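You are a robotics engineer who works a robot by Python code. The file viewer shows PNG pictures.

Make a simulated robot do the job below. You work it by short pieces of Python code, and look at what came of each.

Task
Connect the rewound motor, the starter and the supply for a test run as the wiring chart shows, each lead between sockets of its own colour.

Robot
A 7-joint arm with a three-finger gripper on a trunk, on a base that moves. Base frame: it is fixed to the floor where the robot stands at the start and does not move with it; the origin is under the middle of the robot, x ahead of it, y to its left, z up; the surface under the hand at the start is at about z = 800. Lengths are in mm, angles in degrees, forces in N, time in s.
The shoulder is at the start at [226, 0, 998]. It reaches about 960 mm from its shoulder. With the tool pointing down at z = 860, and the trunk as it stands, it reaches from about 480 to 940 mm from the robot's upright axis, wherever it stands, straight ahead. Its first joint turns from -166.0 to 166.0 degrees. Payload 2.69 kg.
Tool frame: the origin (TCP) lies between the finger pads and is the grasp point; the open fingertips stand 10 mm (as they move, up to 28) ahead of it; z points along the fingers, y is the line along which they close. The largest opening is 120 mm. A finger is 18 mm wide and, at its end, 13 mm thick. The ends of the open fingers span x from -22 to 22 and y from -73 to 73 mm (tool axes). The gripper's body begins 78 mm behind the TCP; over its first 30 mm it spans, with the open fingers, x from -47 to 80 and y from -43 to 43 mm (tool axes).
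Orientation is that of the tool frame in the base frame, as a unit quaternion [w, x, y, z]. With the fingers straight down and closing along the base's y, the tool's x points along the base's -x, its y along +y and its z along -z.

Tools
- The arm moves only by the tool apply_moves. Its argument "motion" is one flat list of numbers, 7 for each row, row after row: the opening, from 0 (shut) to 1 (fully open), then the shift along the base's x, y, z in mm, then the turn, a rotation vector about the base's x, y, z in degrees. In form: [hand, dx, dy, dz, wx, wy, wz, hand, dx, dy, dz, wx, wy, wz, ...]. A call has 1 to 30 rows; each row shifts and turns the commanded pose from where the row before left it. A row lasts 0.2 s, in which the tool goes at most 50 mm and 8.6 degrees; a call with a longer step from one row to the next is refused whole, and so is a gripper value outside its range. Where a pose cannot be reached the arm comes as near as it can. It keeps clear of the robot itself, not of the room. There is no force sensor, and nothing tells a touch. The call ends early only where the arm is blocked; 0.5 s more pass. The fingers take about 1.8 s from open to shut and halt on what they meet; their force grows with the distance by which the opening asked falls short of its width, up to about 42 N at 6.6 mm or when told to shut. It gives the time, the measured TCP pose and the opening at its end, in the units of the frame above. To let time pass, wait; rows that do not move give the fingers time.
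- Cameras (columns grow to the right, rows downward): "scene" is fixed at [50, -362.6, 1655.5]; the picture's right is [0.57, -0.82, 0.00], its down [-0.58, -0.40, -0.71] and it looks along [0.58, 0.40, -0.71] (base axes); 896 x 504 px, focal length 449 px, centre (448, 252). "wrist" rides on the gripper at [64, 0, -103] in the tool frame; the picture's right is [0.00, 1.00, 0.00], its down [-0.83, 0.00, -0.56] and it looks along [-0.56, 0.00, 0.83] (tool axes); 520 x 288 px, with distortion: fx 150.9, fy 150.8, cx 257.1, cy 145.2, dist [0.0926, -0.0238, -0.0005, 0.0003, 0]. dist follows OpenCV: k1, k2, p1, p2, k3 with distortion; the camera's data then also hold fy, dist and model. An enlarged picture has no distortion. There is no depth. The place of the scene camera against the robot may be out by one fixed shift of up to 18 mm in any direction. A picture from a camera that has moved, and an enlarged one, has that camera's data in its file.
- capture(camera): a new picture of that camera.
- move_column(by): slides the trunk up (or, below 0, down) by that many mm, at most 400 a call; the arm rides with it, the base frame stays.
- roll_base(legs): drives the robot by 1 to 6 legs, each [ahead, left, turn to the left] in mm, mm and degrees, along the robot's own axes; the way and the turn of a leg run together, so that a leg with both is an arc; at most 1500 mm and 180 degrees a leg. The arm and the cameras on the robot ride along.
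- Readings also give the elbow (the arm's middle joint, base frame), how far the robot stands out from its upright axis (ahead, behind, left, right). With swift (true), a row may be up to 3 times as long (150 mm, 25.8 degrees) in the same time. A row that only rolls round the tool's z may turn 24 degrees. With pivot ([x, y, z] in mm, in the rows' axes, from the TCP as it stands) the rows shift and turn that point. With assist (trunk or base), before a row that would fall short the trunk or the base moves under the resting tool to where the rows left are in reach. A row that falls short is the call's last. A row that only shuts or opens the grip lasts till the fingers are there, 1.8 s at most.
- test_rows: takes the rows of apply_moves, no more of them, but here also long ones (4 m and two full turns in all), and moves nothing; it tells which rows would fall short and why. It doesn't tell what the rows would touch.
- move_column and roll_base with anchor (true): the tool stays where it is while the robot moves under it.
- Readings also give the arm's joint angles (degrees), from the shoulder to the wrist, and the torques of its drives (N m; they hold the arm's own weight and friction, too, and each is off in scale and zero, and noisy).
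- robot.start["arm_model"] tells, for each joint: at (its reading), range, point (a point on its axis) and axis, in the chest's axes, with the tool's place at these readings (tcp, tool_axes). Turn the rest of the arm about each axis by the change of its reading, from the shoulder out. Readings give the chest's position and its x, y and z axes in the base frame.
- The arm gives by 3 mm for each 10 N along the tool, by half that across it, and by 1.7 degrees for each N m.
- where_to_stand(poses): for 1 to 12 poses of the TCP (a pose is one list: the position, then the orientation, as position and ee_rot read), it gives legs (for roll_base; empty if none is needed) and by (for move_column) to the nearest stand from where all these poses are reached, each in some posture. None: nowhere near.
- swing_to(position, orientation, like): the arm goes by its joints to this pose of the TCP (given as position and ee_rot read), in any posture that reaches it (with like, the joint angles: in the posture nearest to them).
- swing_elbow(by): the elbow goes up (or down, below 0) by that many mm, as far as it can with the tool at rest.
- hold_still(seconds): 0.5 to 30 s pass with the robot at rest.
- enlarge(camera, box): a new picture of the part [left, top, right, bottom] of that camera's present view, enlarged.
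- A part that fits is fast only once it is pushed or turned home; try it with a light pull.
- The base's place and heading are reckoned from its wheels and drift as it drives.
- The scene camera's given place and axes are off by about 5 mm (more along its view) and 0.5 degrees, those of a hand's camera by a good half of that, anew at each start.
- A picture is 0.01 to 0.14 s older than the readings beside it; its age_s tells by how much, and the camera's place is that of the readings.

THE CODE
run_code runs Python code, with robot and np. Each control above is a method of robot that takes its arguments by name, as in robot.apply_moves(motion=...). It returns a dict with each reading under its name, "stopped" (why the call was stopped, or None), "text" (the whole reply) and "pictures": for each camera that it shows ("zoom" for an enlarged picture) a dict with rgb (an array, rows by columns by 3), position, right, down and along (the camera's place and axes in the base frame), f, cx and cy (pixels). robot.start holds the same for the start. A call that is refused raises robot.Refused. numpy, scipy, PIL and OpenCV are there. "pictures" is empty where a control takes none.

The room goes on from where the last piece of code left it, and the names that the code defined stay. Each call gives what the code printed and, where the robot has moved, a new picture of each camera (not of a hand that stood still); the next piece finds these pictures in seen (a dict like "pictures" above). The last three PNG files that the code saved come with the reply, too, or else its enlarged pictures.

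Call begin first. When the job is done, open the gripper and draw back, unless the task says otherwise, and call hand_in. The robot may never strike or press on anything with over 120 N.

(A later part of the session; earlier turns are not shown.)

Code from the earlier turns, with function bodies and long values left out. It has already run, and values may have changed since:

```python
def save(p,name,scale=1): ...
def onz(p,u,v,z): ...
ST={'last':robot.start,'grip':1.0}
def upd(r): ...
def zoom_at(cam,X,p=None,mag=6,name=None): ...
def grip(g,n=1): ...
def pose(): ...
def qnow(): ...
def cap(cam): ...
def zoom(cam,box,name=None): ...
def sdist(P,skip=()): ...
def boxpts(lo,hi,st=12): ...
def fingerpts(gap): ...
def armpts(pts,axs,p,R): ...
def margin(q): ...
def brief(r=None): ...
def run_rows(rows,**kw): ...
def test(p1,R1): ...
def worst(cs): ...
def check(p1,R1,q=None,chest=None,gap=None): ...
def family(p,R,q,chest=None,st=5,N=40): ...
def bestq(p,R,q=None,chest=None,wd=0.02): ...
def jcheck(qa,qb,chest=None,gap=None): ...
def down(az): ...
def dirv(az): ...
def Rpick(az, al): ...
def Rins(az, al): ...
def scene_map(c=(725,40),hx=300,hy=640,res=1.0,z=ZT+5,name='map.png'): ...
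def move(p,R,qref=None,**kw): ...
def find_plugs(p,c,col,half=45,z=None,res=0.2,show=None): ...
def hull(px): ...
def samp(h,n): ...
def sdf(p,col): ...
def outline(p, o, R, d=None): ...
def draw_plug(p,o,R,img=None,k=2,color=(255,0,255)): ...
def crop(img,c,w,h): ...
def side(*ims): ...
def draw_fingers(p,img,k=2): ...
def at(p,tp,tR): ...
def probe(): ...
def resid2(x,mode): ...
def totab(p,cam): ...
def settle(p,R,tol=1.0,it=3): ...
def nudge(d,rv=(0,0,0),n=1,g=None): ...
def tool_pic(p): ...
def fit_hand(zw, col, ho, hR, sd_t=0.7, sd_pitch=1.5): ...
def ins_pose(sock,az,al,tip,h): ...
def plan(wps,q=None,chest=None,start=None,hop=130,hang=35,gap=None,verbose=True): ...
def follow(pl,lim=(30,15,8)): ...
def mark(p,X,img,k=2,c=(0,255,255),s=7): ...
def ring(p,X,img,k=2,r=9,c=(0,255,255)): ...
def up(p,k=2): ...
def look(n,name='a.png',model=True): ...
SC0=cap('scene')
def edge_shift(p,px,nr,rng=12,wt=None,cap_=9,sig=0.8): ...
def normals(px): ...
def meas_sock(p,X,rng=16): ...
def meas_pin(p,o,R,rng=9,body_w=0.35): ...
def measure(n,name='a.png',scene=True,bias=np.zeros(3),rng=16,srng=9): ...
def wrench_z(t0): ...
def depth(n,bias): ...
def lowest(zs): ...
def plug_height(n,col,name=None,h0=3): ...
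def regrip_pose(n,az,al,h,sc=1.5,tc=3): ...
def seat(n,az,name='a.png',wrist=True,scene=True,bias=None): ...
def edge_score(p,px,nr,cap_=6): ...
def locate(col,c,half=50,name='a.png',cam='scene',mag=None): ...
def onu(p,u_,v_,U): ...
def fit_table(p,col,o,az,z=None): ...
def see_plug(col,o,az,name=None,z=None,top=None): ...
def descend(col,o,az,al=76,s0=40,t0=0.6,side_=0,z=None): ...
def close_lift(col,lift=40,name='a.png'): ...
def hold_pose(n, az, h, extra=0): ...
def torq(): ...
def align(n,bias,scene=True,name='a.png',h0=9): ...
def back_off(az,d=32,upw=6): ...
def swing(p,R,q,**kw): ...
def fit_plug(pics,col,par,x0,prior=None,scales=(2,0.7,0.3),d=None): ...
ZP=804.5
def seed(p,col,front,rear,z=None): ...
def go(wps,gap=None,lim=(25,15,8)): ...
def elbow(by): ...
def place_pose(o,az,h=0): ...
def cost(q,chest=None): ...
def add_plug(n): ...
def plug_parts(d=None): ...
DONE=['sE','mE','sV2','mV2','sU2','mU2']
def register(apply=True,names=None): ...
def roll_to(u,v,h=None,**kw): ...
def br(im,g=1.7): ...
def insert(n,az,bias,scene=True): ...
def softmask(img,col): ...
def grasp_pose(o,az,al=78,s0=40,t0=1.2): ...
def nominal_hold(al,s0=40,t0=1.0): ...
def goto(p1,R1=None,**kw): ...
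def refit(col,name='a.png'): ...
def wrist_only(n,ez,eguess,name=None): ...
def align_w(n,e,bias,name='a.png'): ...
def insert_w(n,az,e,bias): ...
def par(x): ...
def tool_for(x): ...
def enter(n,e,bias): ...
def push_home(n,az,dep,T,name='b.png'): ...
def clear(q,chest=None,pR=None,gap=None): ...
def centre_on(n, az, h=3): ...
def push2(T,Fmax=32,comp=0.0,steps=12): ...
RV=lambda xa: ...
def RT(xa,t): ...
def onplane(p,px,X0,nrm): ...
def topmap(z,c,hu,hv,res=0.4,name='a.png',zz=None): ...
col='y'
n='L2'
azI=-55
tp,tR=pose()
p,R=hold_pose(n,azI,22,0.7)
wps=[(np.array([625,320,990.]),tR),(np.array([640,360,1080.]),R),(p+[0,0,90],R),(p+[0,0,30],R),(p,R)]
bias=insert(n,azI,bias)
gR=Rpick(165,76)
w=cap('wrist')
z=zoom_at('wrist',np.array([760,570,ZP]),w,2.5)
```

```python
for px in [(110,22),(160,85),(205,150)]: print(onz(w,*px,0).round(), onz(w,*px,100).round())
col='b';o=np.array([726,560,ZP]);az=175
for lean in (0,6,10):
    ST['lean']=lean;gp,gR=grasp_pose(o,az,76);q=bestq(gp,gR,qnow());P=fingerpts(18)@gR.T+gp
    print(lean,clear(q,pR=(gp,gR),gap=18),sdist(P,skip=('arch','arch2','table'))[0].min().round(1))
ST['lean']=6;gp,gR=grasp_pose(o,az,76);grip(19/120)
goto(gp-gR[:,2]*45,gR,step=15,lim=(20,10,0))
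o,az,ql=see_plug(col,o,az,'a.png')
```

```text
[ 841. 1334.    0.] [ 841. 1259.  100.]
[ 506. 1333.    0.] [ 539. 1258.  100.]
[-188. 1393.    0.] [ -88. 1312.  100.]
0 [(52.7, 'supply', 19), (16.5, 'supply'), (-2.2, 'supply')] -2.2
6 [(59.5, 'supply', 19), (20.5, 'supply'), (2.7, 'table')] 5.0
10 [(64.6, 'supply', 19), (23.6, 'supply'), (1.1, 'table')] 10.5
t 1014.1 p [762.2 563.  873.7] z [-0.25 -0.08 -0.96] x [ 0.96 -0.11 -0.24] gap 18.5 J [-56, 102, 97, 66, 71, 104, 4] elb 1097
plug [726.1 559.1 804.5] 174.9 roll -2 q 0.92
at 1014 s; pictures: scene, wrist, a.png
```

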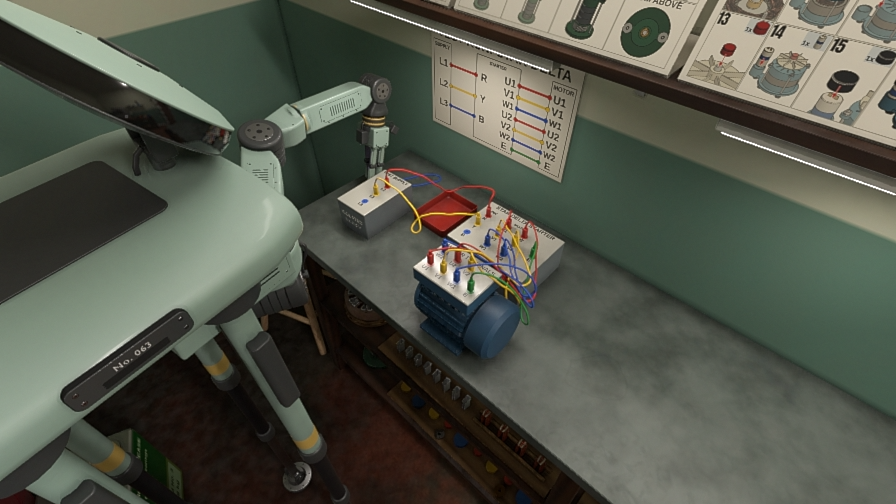

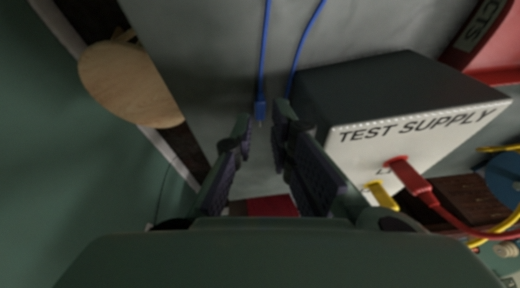

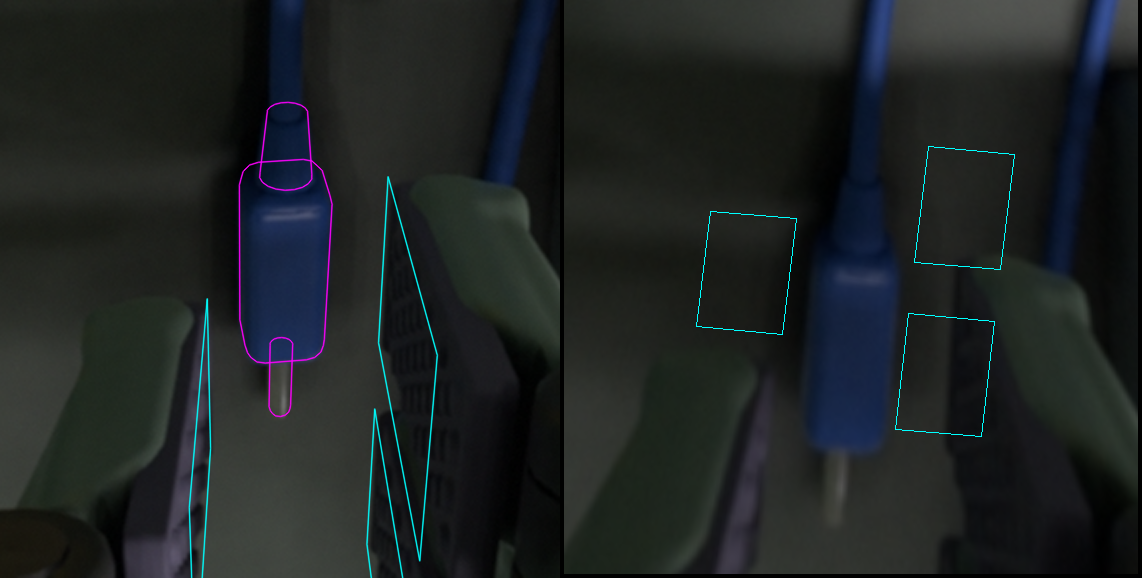

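```python
ST['lean']=8
o,az=descend(col,o,az,s0=39.5);close_lift(col,name='a.png');ST['lean']=0
tp,tR=pose();n='B';azI=-60
p,R=hold_pose(n,azI,22,0.7)
w1=[(np.array([700,595,960.]),Rpick(175,76)),(np.array([600,600,1080.]),Rins(-20,50)),(np.array([520,590,1200.]),Rins(-35,76)),(np.array([500,570,1360.]),Rins(-40,76))]
w2=[(np.array([500,370,1370.]),Rins(-55,76))]
w3=[(np.array([560,290,1220.]),R),(np.array([680,220,1050.]),R),(p+[0,0,30],R),(p,R)]
pl=plan(w1+w2+w3)
```

```text
plug [728.5 560.9 804.5] 174.1 roll -6 q 0.91
plug [726.9 560.6 804.5] 173.5 roll -6 q 0.84
left [-0.8 -2.8 -0.9]
hold [-17.8  -1.   32.5] q 0.77 pin [-1.14  0.39] 0.32 alpha 76.0 yaw -0.0
gap 13.0 13.0
[700. 595. 960.] [-67, 112, 92, 76, 69, 107, 4] [(78.6, 'shelf'), (86.2, 'pL1'), (35.4, 'supply')] elb [ 397.  565. 1155.]
[ 650.  598. 1020.] [-93, 103, 69, 98, 68, 91, 9] [(72.0, 'shelf'), (125.7, 'pL1'), (71.6, 'supply')] elb [ 242.  598. 1119.]
[ 600.  600. 1080.] [-112, 93, 61, 107, 54, 72, 28] [(151.5, 'shelf'), (150.0, 'shelf'), (121.0, 'supply')] elb [ 122.  575. 1063.]
[ 560.  595. 1140.] [-118, 94, 59, 103, 35, 72, 41] [(248.0, 'shelf'), (191.8, 'shelf'), (177.2, 'supply')] elb [  92.  559. 1065.]
[ 520.  590. 1200.] [-121, 95, 59, 97, 17, 75, 53] [(274.1, 'motor'), (231.1, 'shelf'), (218.8, 'shelf')] elb [  76.  548. 1070.]
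[ 510.  580. 1280.] [-118, 102, 53, 88, 12, 80, 49] [(275.7, 'motor'), (257.8, 'shelf'), (203.7, 'shelf')] elb [  96.  550. 1117.]
[ 500.  570. 1360.] [-106, 103, 38, 76, 21, 90, 35] [(268.6, 'motor'), (259.5, 'shelf'), (202.1, 'shelf')] elb [ 157.  575. 1130.]
[ 500.  470. 1365.] [-107, 102, 35, 90, 16, 83, 30] [(268.8, 'motor'), (256.0, 'shelf'), (209.8, 'shelf')] elb [ 150.  574. 1124.]
[ 500.  370. 1370.] [-105, 103, 31, 100, 11, 75, 26] [(268.4, 'motor'), (245.3, 'shelf'), (211.3, 'shelf')] elb [ 159.  575. 1133.]
[ 530.  330. 1295.] [-104, 97, 36, 115, 14, 66, 28] [(247.1, 'shelf'), (211.6, 'shelf'), (186.3, 'shelf')] elb [ 164.  587. 1093.]
[ 560.  290. 1220.] [-104, 95, 46, 126, 15, 56, 36] [(218.1, 'shelf'), (184.3, 'shelf'), (177.2, 'shelf')] elb [ 164.  590. 1078.]
[ 620.  255. 1135.] [-99, 94, 60, 133, 24, 43, 41] [(196.4, 'shelf'), (161.2, 'shelf'), (142.9, 'pmW2')] elb [ 204.  602. 1065.]
[ 680.  220. 1050.] [-90, 96, 77, 134, 28, 30, 50] [(159.8, 'pL2'), (143.5, 'pL2'), (96.2, 'motor')] elb [ 262.  609. 1070.]
[726. 193. 980.] [-80, 98, 91, 131, 24, 20, 64] [(86.0, 'pL2'), (102.7, 'starter'), (32.9, 'pY')] elb [ 323.  606. 1071.]
[726. 193. 950.] [-79, 98, 96, 131, 15, 17, 76] [(62.8, 'supply'), (82.7, 'starter'), (24.4, 'pY')] elb [ 328.  606. 1070.]
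at 1018 s; pictures: scene, wrist, a.png
```

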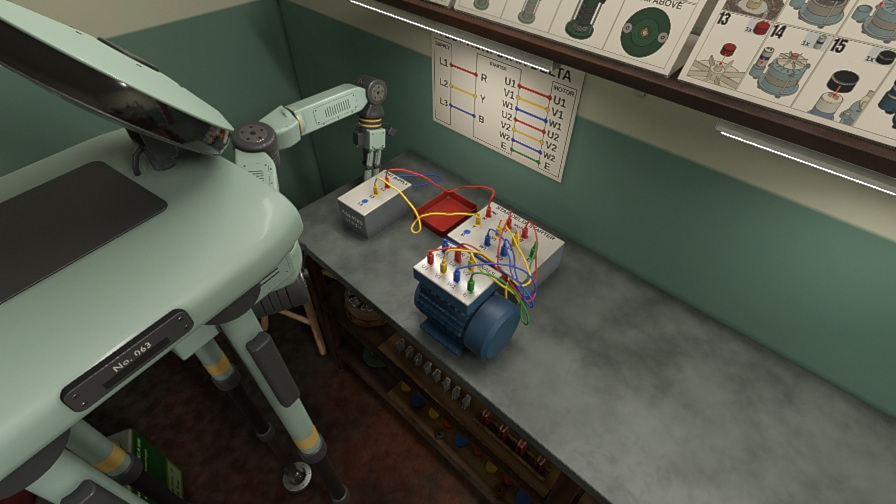

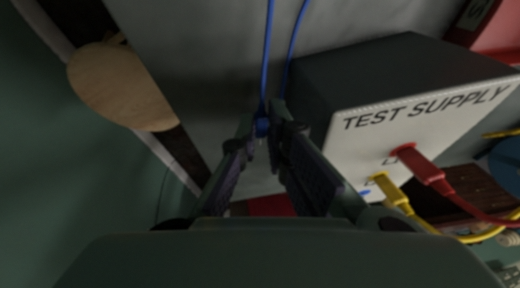

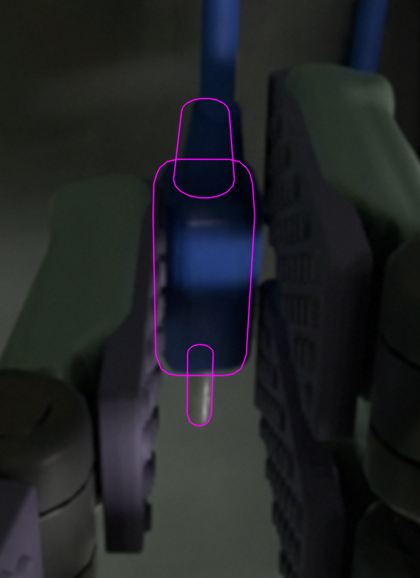

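```python
goto(np.array([720,605,950.]),Rpick(175,76),step=15)
goto(np.array([620,615,1060.]),Rins(-20,40),step=18)
save(up(zoom_at('scene',np.array([700,560,930.]),SC0,3),1),'a.png')
goto(np.array([530,600,1200.]),Rins(-35,76),step=18)
upd(robot.hold_still(seconds=0.5))
save(up(zoom_at('scene',np.array([620,560,1000.]),SC0,2.5),1),'b.png')
```

```text
t 1020.3 p [719.4 606.  950.3] z [-0.24  0.02 -0.97] x [ 0.97 -0.08 -0.25] gap 13.0 J [-63, 110, 94, 70, 72, 107, 6] elb 1146
t 1022.6 p [ 621.   611.9 1062.6] z [ 0.61 -0.22 -0.76] x [ 0.72 -0.26  0.65] gap 13.0 J [-105, 95, 61, 102, 61, 80, 24] elb 1072
t 1025.5 p [ 528.5  605.4 1198.9] z [ 0.8  -0.55 -0.24] x [ 0.2  -0.14  0.97] gap 13.0 J [-107, 80, 41, 94, 38, 84, 37] elb 991
at 1026 s; pictures: scene, wrist, a.png, b.png
```

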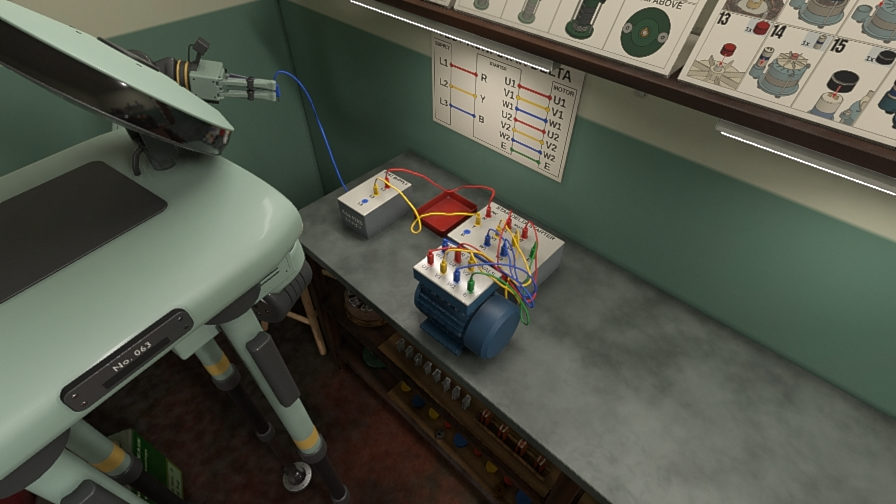

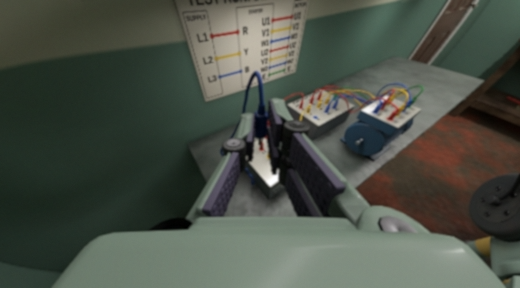

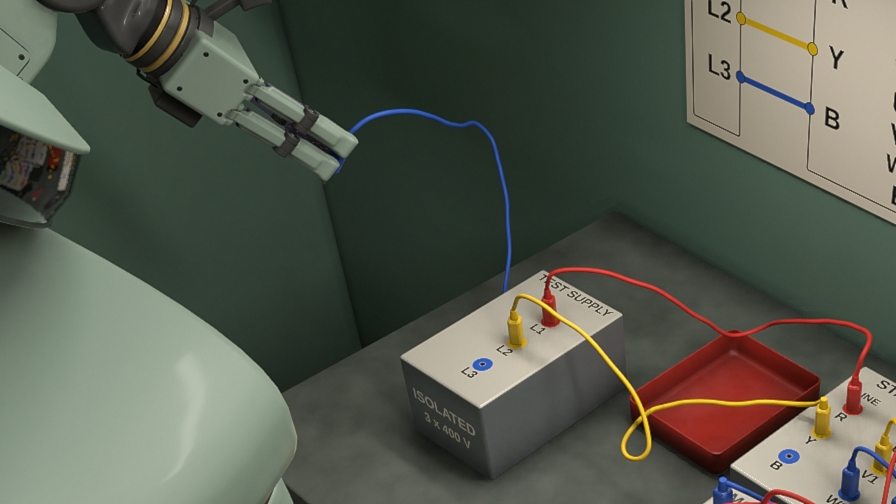

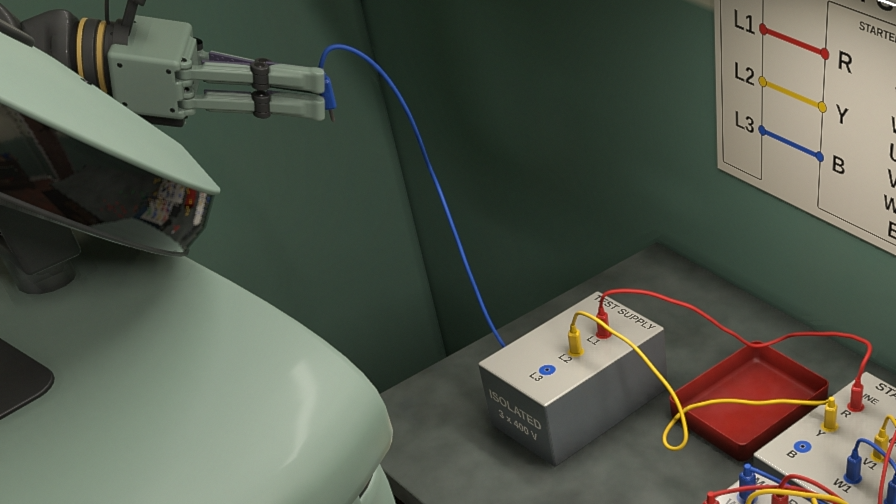

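```python
w=cap('wrist');z=zoom_at('wrist',np.array([690,550,830.]),w,6);save(up(z,2),'a.png')
T=torq()
nudge([-15,25,0],n=3);print(wrench_z(T).round(1))
goto(pose()[0],Rins(-5,66),step=15)
w=cap('wrist');z=zoom_at('wrist',np.array([680,550,830.]),w,6);save(up(z,2),'b.png')
```

```text
[-0.7  1.   0.1]
t 1029.6 p [ 513.7  628.2 1197.3] z [ 0.91 -0.08 -0.41] x [ 0.41 -0.04  0.91] gap 13.0 J [-117, 85, 40, 108, 59, 75, 13] elb 1015
at 1031 s; pictures: scene, wrist, a.png, b.png
```

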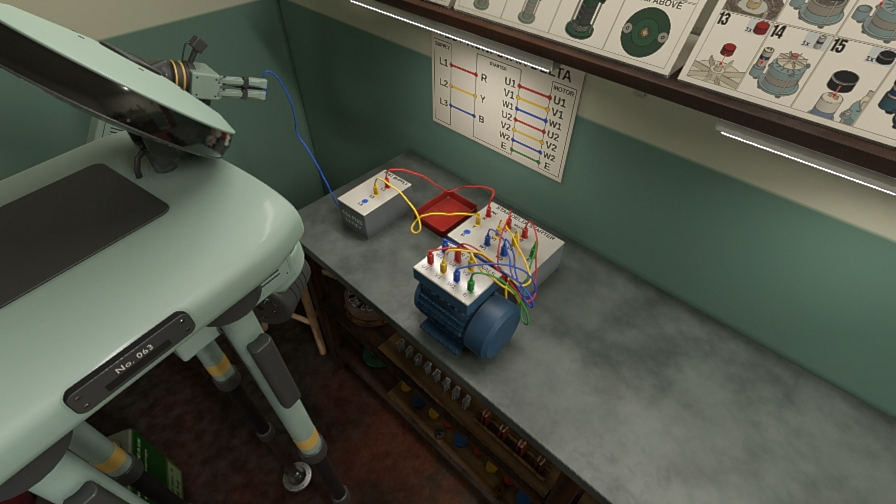

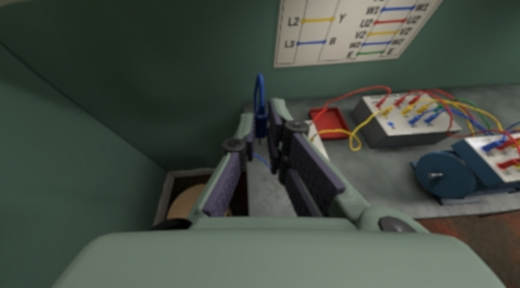

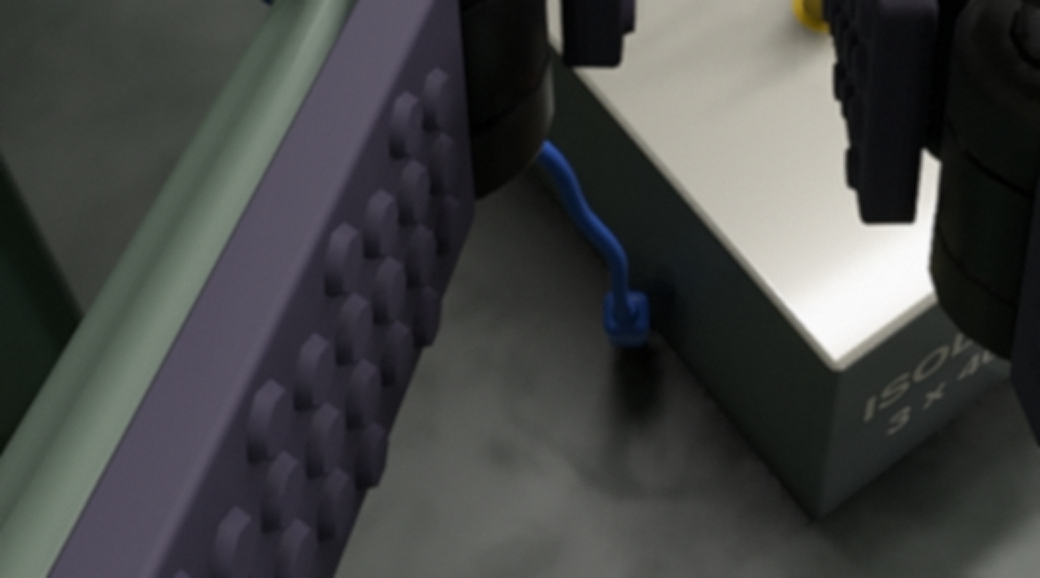

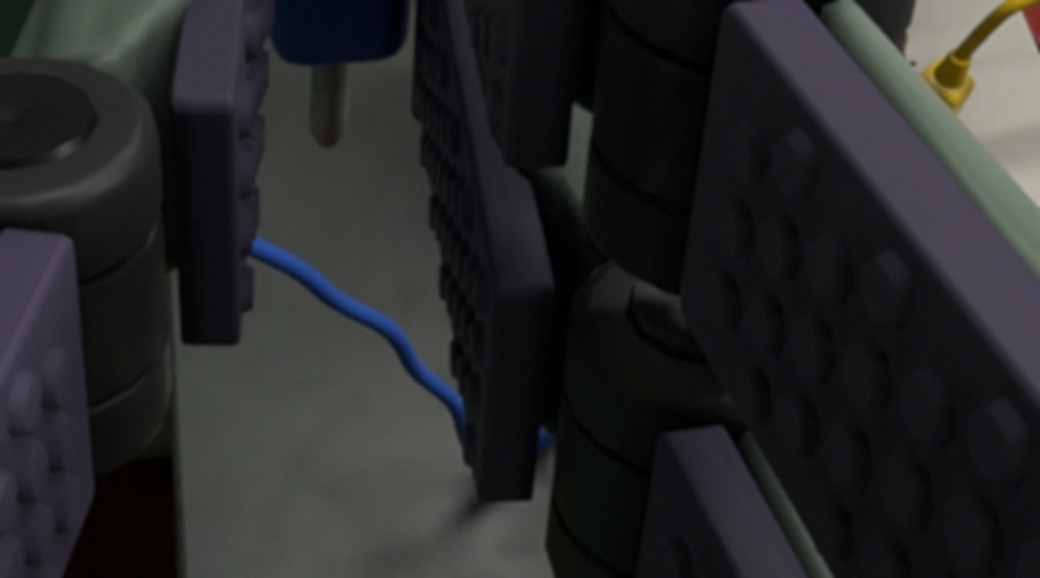

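```python
goto(np.array([490,590,1320.]),Rins(-40,76),step=15)
upd(robot.hold_still(seconds=0.8))
save(up(zoom_at('scene',np.array([560,540,1050.]),SC0,2.2),1),'a.png')
goto(np.array([480,420,1320.]),Rins(-58,76),step=15)
upd(robot.hold_still(seconds=1.0))
z=zoom_at('scene',np.array([540,380,1020.]),SC0,2);save(up(z,1),'b.png')
```

```text
t 1033.5 p [ 489.1  590.8 1318.9] z [ 0.74 -0.62 -0.24] x [ 0.18 -0.15  0.97] gap 13.0 J [-100, 92, 29, 79, 34, 95, 29] elb 1070
t 1039.5 p [ 481.7  418.2 1321.4] z [ 0.52 -0.82 -0.24] x [ 0.12 -0.21  0.97] gap 13.0 J [-96, 89, 26, 102, 22, 86, 20] elb 1051
at 1042 s; pictures: scene, wrist, a.png, b.png
```

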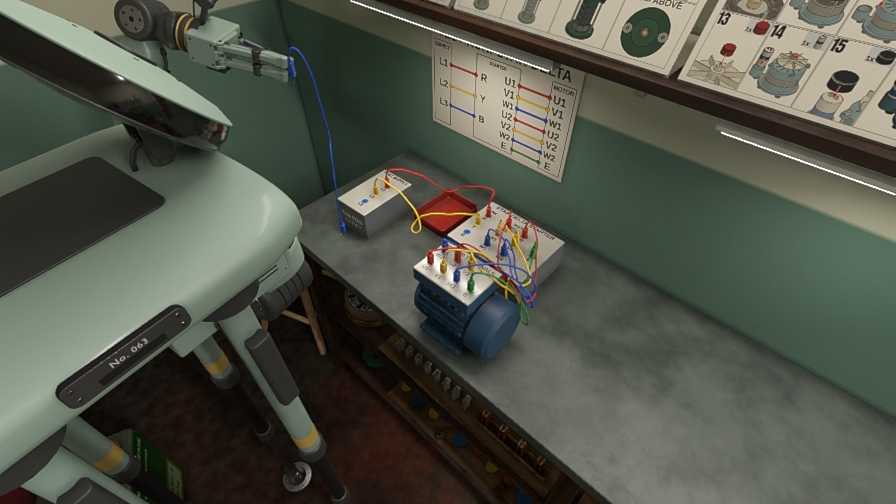

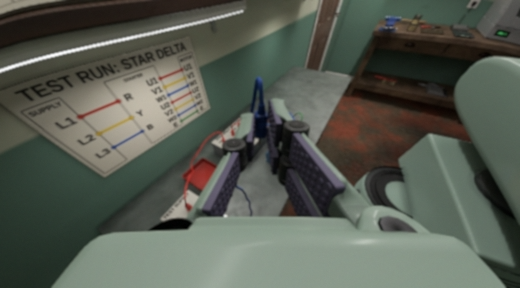

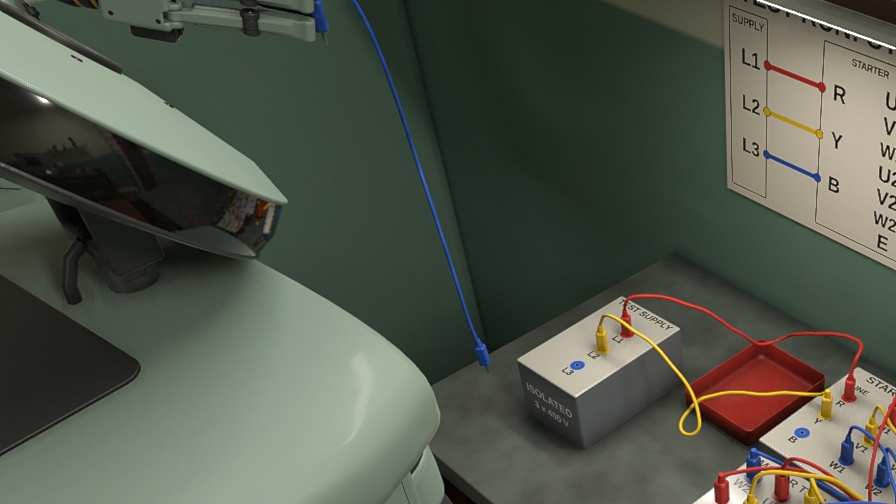

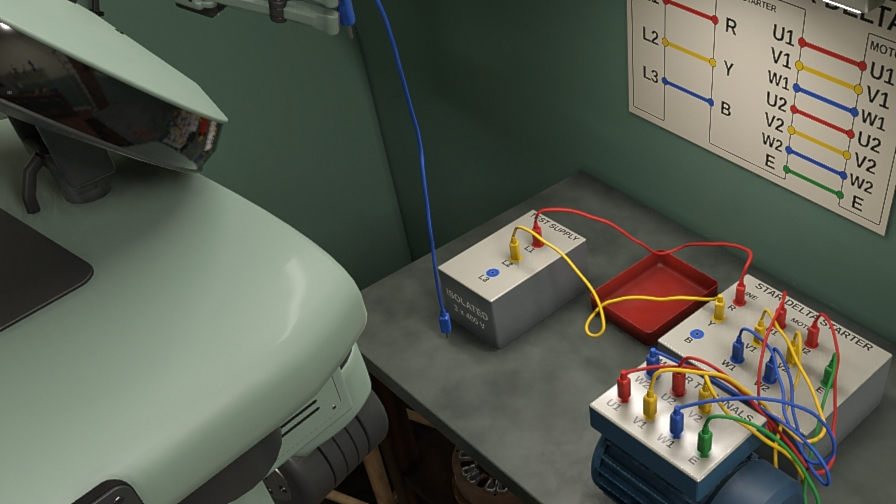

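```python
tp,tR=pose();print(onplane(z,(447,338),tp,tR[:,1]).round())
azI=-62;p,R=hold_pose(n,azI,22,0.7)
goto(np.array([485,405,1262.]),Rins(-58,76),step=12)
goto(np.array([550,335,1190.]),R,step=12)
upd(robot.hold_still(seconds=0.5))
save(up(zoom_at('scene',np.array([560,340,940.]),SC0,2.5),1),'a.png')
goto(np.array([660,245,1070.]),R,step=15)
upd(robot.hold_still(seconds=0.5))
save(up(zoom_at('scene',np.array([620,300,900.]),SC0,3),1),'b.png')
```

```text
[511. 373. 909.]
t 1045.8 p [ 484.7  405.4 1263.9] z [ 0.51 -0.82 -0.24] x [ 0.12 -0.2   0.97] gap 13.0 J [-98, 80, 28, 112, 26, 83, 21] elb 998
t 1049.3 p [ 548.7  335.2 1189.6] z [ 0.45 -0.85 -0.26] x [ 0.12 -0.23  0.97] gap 13.0 J [-92, 76, 37, 124, 33, 72, 22] elb 965
t 1052.8 p [ 662.2  245.6 1069.2] z [ 0.45 -0.85 -0.26] x [ 0.12 -0.22  0.97] gap 13.0 J [-83, 70, 60, 132, 56, 55, 25] elb 918
at 1053 s; pictures: scene, wrist, a.png, b.png
```

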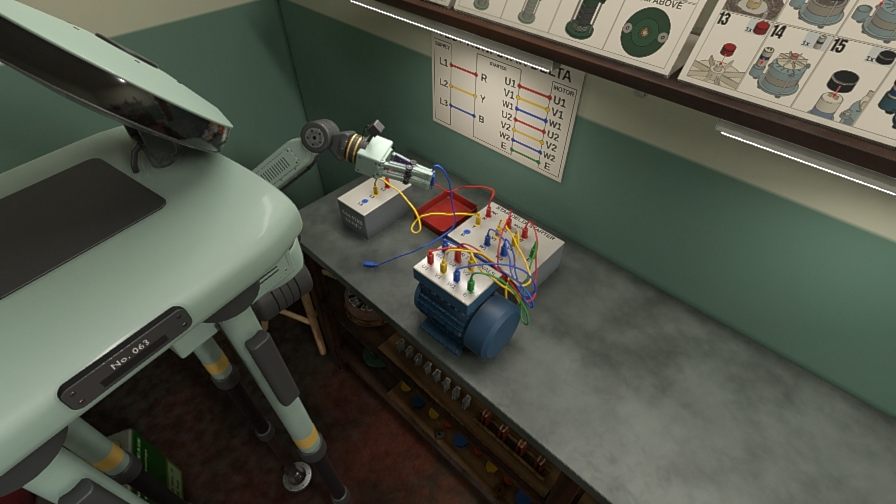

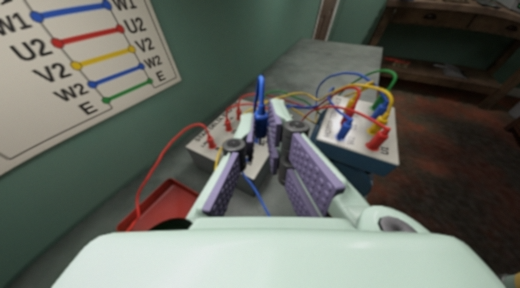

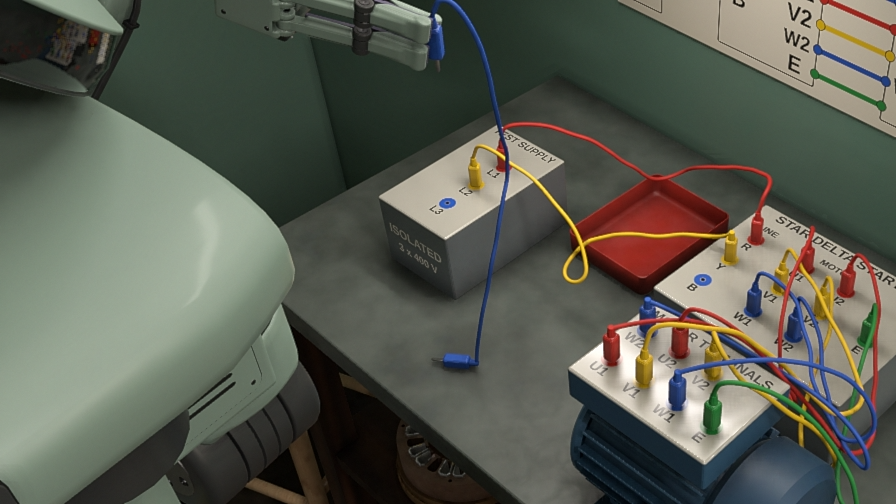

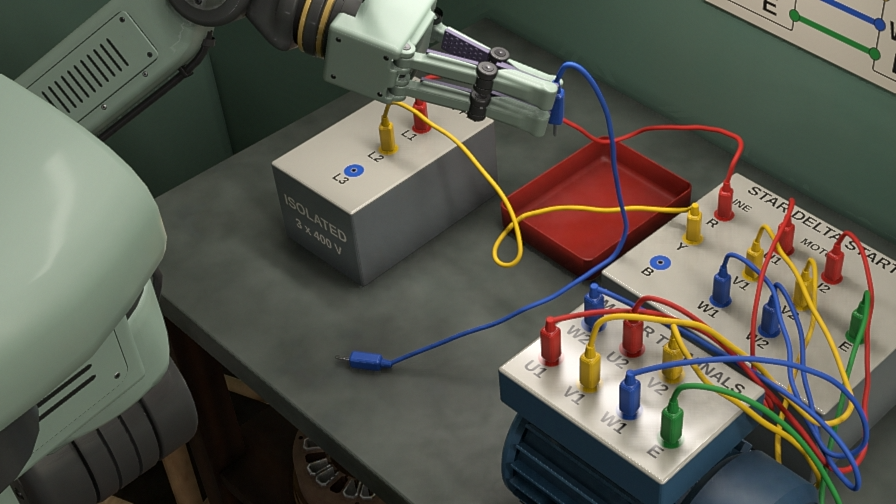

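```python
elbow(150);brief()
go([(p+[0,0,40],R),(p,R)],lim=(18,15,5));refit(col,'a.png')
e,bias=measure(n,'b.png',bias=np.array([1.5,4.5,-0.7]),rng=24,srng=12)
save(up(zoom_at('scene',np.array([680,220,890.]),SC0,4.5),1),'c.png')
```

```text
elbow [324.4, 563.4, 1067.7] [-94.  95.  74. 132.  24.  38.  53.] None
t 1054.8 p [ 662.   245.4 1069.5] z [ 0.45 -0.85 -0.25] x [ 0.12 -0.22  0.97] gap 13.0 J [-94, 95, 74, 132, 24, 38, 53] elb 1068
clear [(61.1, 'pL2'), (83.2, 'starter'), (24.2, 'pY')] hops 2
t 1057.0 p [726.4 194.5 949.7] z [ 0.46 -0.85 -0.25] x [ 0.12 -0.22  0.97] gap 13.0 J [-79, 97, 97, 129, 14, 20, 78] elb 1068
hold [-17.7  -0.8  32.4] q 0.74 pin [-0.93  0.48] 0.43 alpha 76.0 yaw -0.0
tip-sock [ 0.24  3.95 20.28] bias [ 0.68  3.46 -1.86] scores 0.76 0.58 res [ 0.11 -0.12]
at 1057 s; pictures: scene, wrist, a.png, b.png, c.png
```

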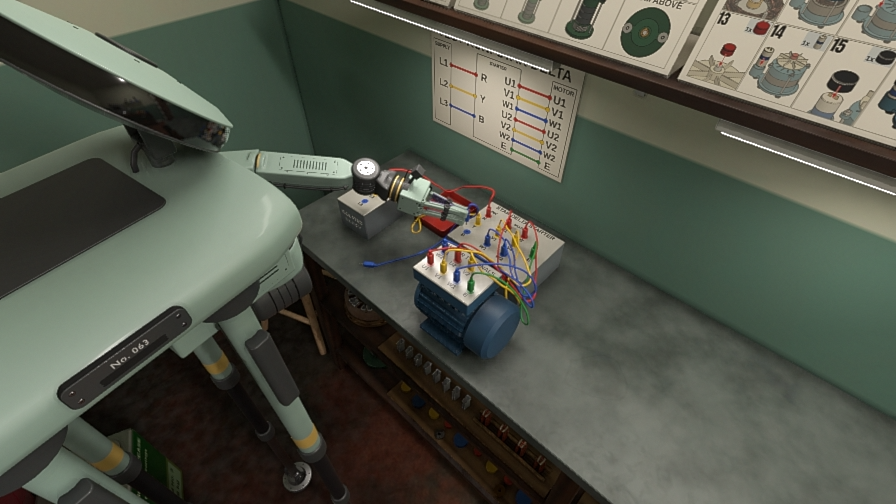

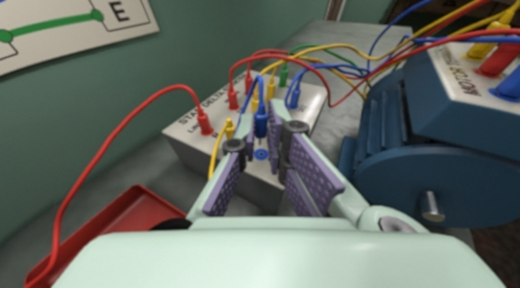

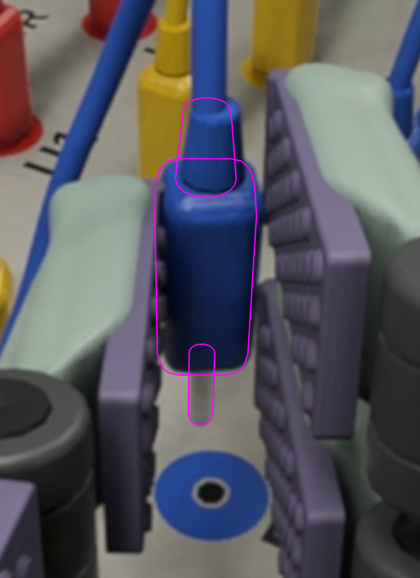

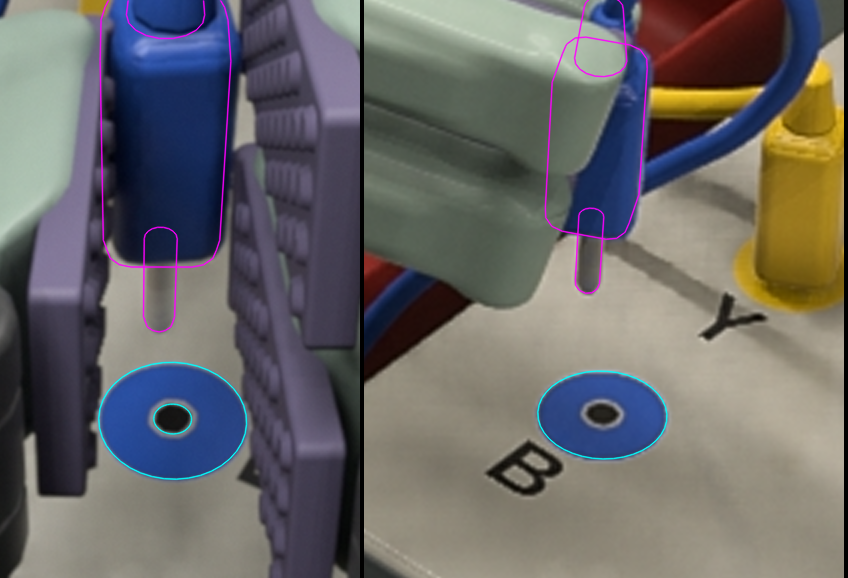

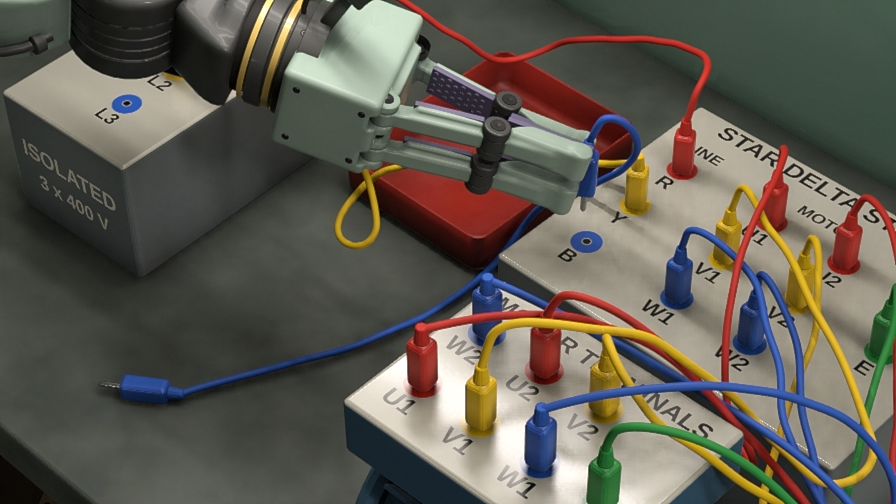

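```python
e,bias=align(n,bias,True,name='a.png')
dep,T=enter(n,e,bias)
push_home(n,azI,dep,T,'c.png')
back_off(azI);seat(n,azI,'b.png')
```

```text
tip-sock [ 0.23  3.93 20.28] bias [ 0.67  3.44 -1.86] scores 0.75 0.58 res [ 0.11 -0.09]
tip-sock [1.49 0.22 9.73] bias [ 1.07  2.74 -1.11] scores 0.62 0.62 res [ 0.08 -0.07]
tip-sock [-0.99  0.14  3.69] bias [ 1.29  2.15 -1.55] scores 0.56 0.44 res [-0.1   0.07]
tip-sock [-0.51 -0.69  4.54] bias [ 0.82  4.22 -1.6 ] scores 0.57 0.46 res [ 0.06 -0.01]
enter (cmd,depth,N) [(3.5, 0.3, 1.0), (6.0, 3.5, 1.5), (8.5, 7.7, 2.3), (11.0, 8.6, 4.8), (13.5, 9.6, 8.0)] dmax 9.4
regrip [ 3.7 -7.   5.6] gap 11.8 push (cmd,moved,N) [(2.5, 0.1, 7.8), (5.0, 0.6, 10.1), (7.5, 4.6, 10.5), (10.0, 4.8, 16.0), (12.5, 4.8, 18.7), (15.0, 4.9, 29.6)]
B scene h -0.25 0.62 ring [0.  0.4] 0.81
B wrist h 1.0 0.36 ring [14.8 -7.4] 0.76
at 1071 s; pictures: scene, wrist, a.png, c.png, b.png
```

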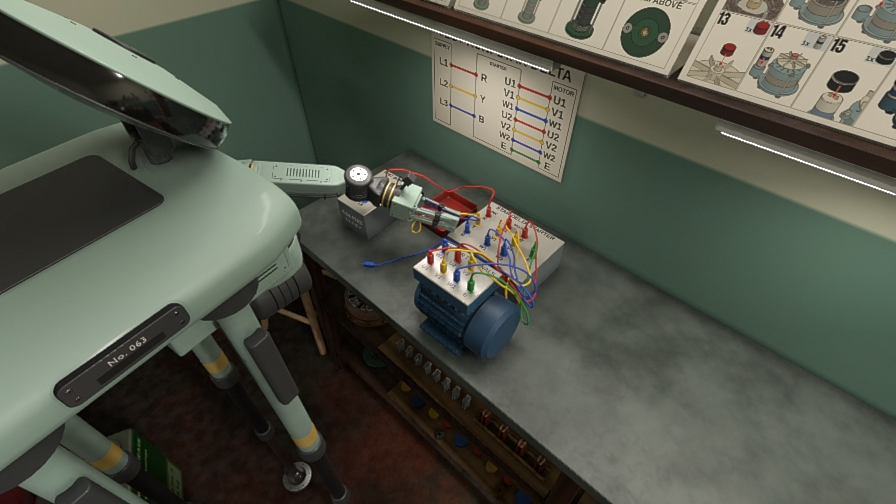

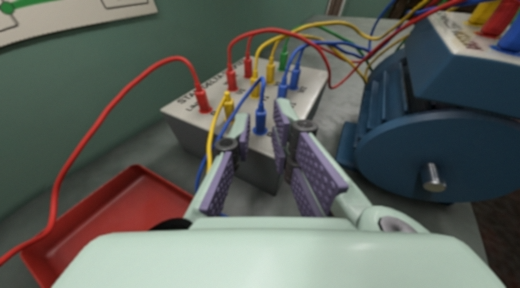

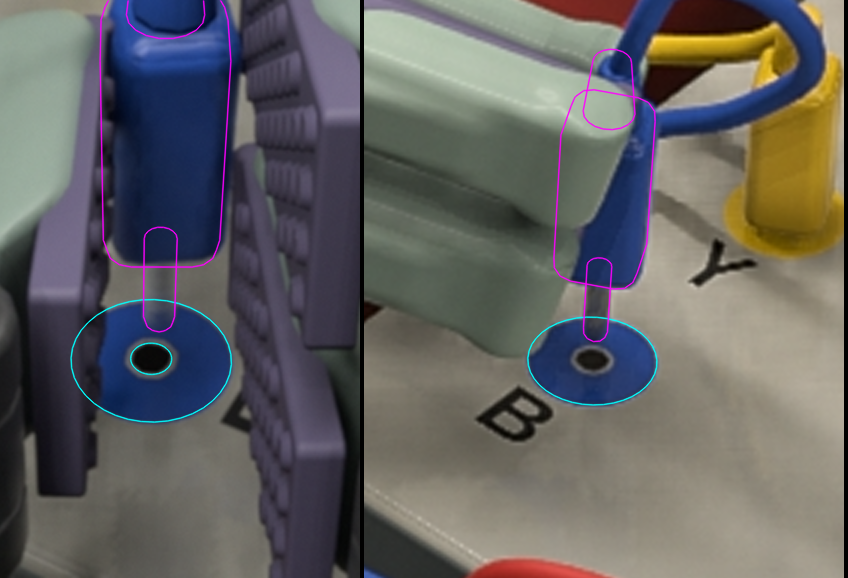

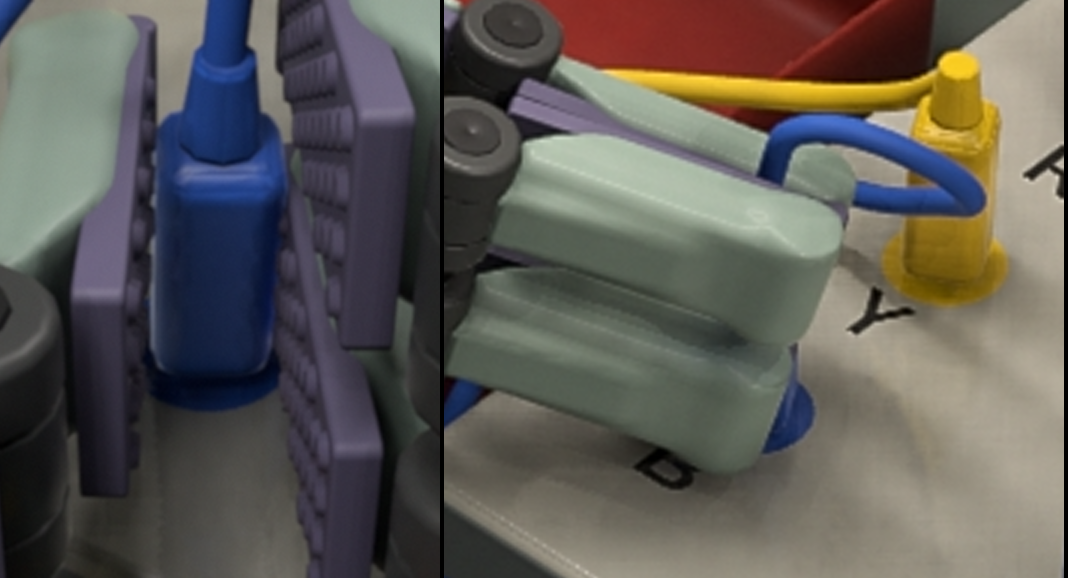

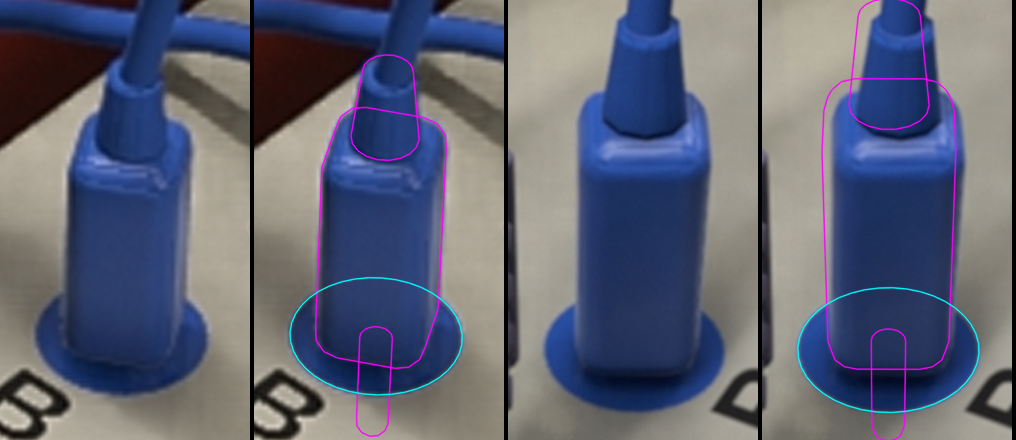

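```python
add_plug(n);DONE.append(n)
nudge(np.array([-15,0,35]),n=2);nudge([-15,5,60],n=3)
X=onz(SC0,369,264,ZP);z=zoom_at('scene',X,SC0,6);save(up(z,1),'b.png');print(X)
c=locate('b',X[:2],40,'c.png')
```

```text
[544.95 333.45 804.5 ]
[535.9 343.5 804.5] 123.1 0.97
at 1073 s; pictures: scene, wrist, b.png, c.png
```

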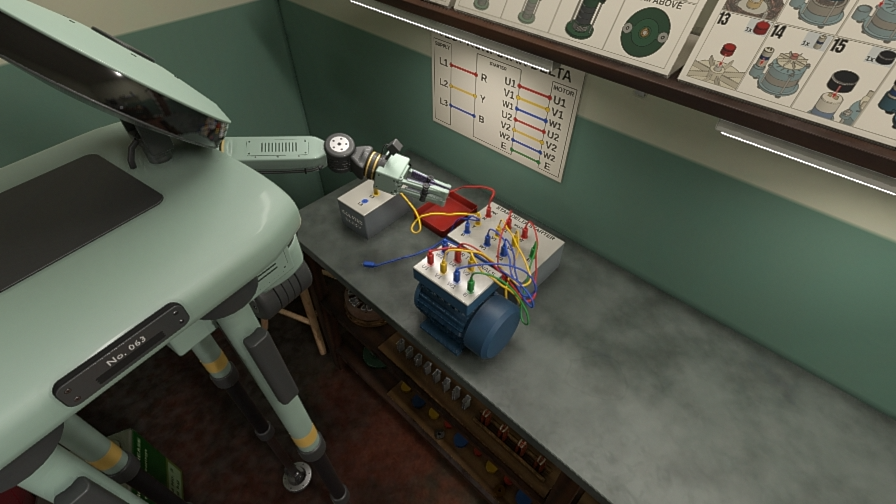

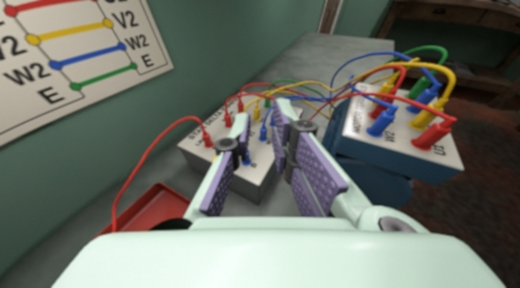

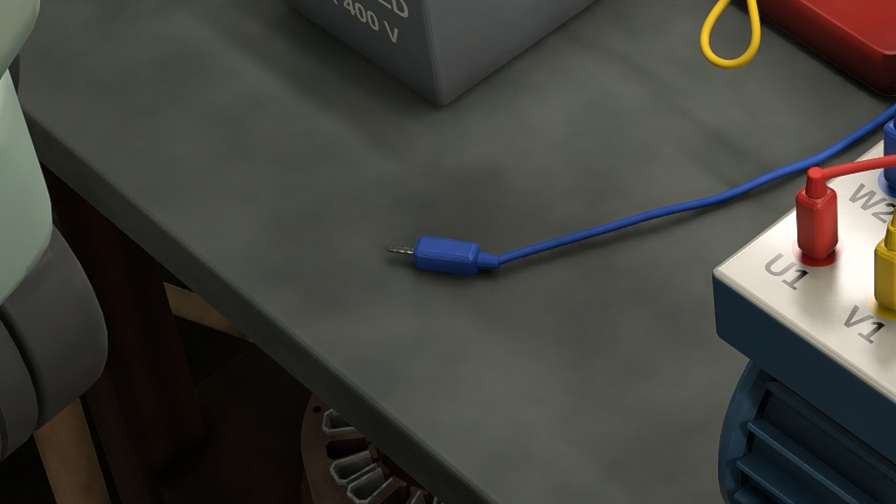

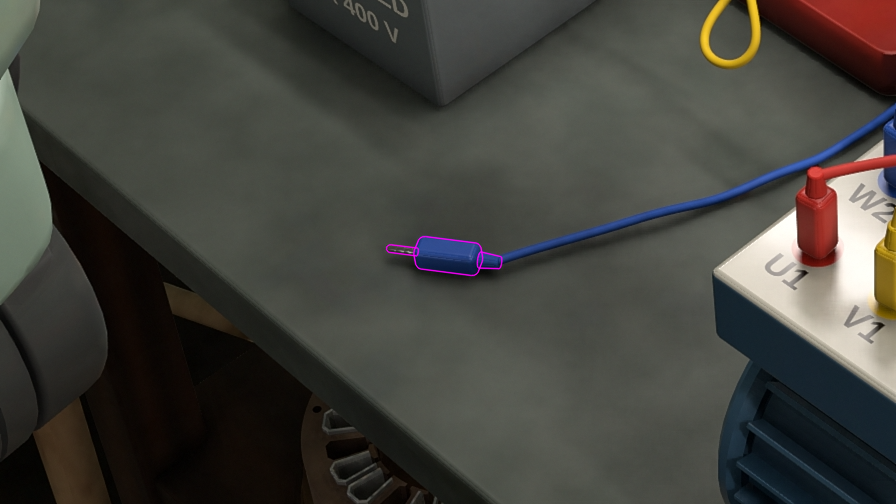

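```python
o,az,_=c[0];gp,gR=grasp_pose(o,az,76);grip(24/120)
go([(np.array([650,270,1040.]),pose()[1]),(np.array([580,300,990.]),gR),(gp-gR[:,2]*45,gR)],lim=(25,15,8))
o,az,ql=see_plug(col,o,az,'a.png')
```

```text
clear [(107.1, 'shelf'), (73.6, 'motor'), (45.5, 'table')] hops 5
t 1079.8 p [554.8 312.5 876.7] z [-0.14  0.2  -0.97] x [ 0.53 -0.81 -0.25] gap 24.2 J [-66, 104, 81, 139, 72, 99, -8] elb 1125
plug [532.6 342.2 804.5] 122.5 roll 0 q 0.99
at 1080 s; pictures: scene, wrist, a.png
```

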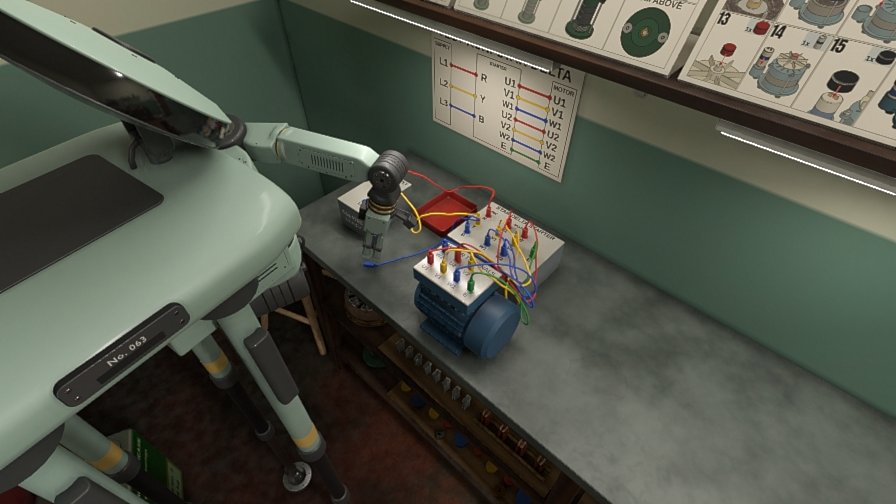

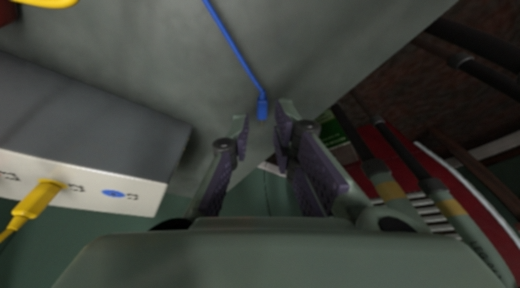

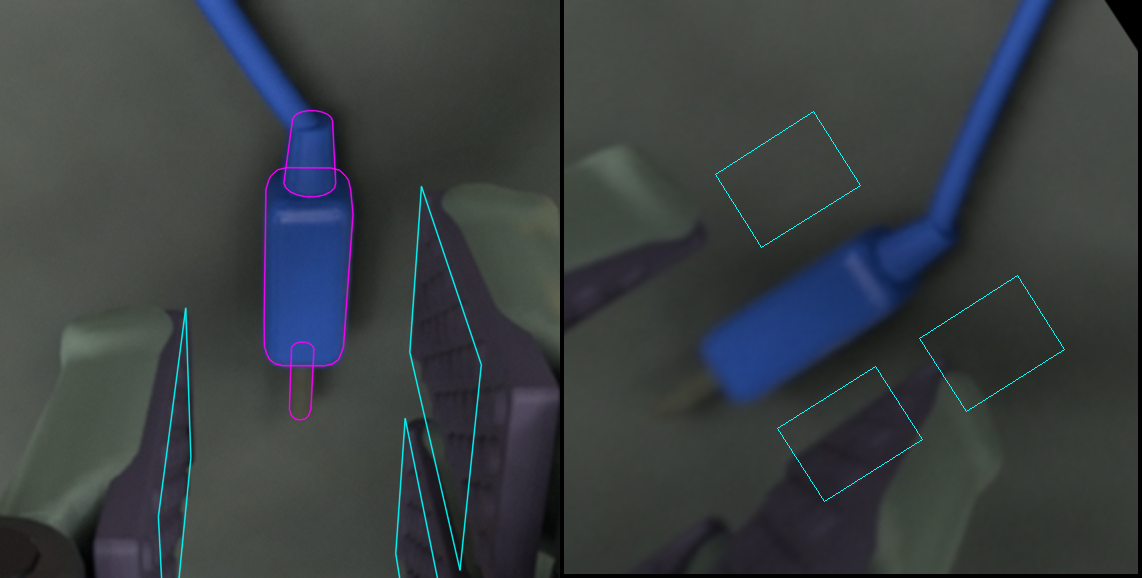

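```python
o,az=descend(col,o,az,s0=39.5);close_lift(col,name=None)
n='L3';azI=-55;tp,tR=pose()
p,R=hold_pose(n,azI,22,0.7)
wps=[(np.array([565,320,980.]),tR),(np.array([585,390,1030.]),R),(p+[0,0,50],R),(p,R)]
go(wps,lim=(18,15,5));refit(col,'a.png')
e,bias=measure(n,'b.png',bias=np.array([0.4,4.5,-0.5]),rng=24,srng=12)
save(up(zoom_at('scene',np.array([700,320,900.]),SC0,3.5),1),'c.png')
```

```text
plug [533.3 341.5 804.5] 123.2 roll 1 q 0.96
plug [534.4 342.3 804.5] 123.1 roll 0 q 0.94
left [ 1.  -0.8 -1.1]
hold [-17.5   0.1  32.4] q 0.84 pin [-0.02  0.07] 0.26 alpha 76.0 yaw -0.0
gap 11.9 11.9
clear [(90.9, 'supply'), (55.9, 'supply'), (24.0, 'pL2')] hops 6
t 1092.0 p [629.2 473.4 951.8] z [ 0.56 -0.79 -0.25] x [ 0.15 -0.21  0.97] gap 11.9 J [-108, 94, 96, 111, 12, 60, 90] elb 1056
hold [-17.6   0.1  32.4] q 0.65 pin [-0.05  0.52] 0.63 alpha 76.0 yaw -0.0
tip-sock [ 0.83  3.92 23.88] bias [ 0.47  4.27 -0.04] scores 0.63 0.64 res [ 0.14 -0.13]
at 1092 s; pictures: scene, wrist, a.png, b.png, c.png
```

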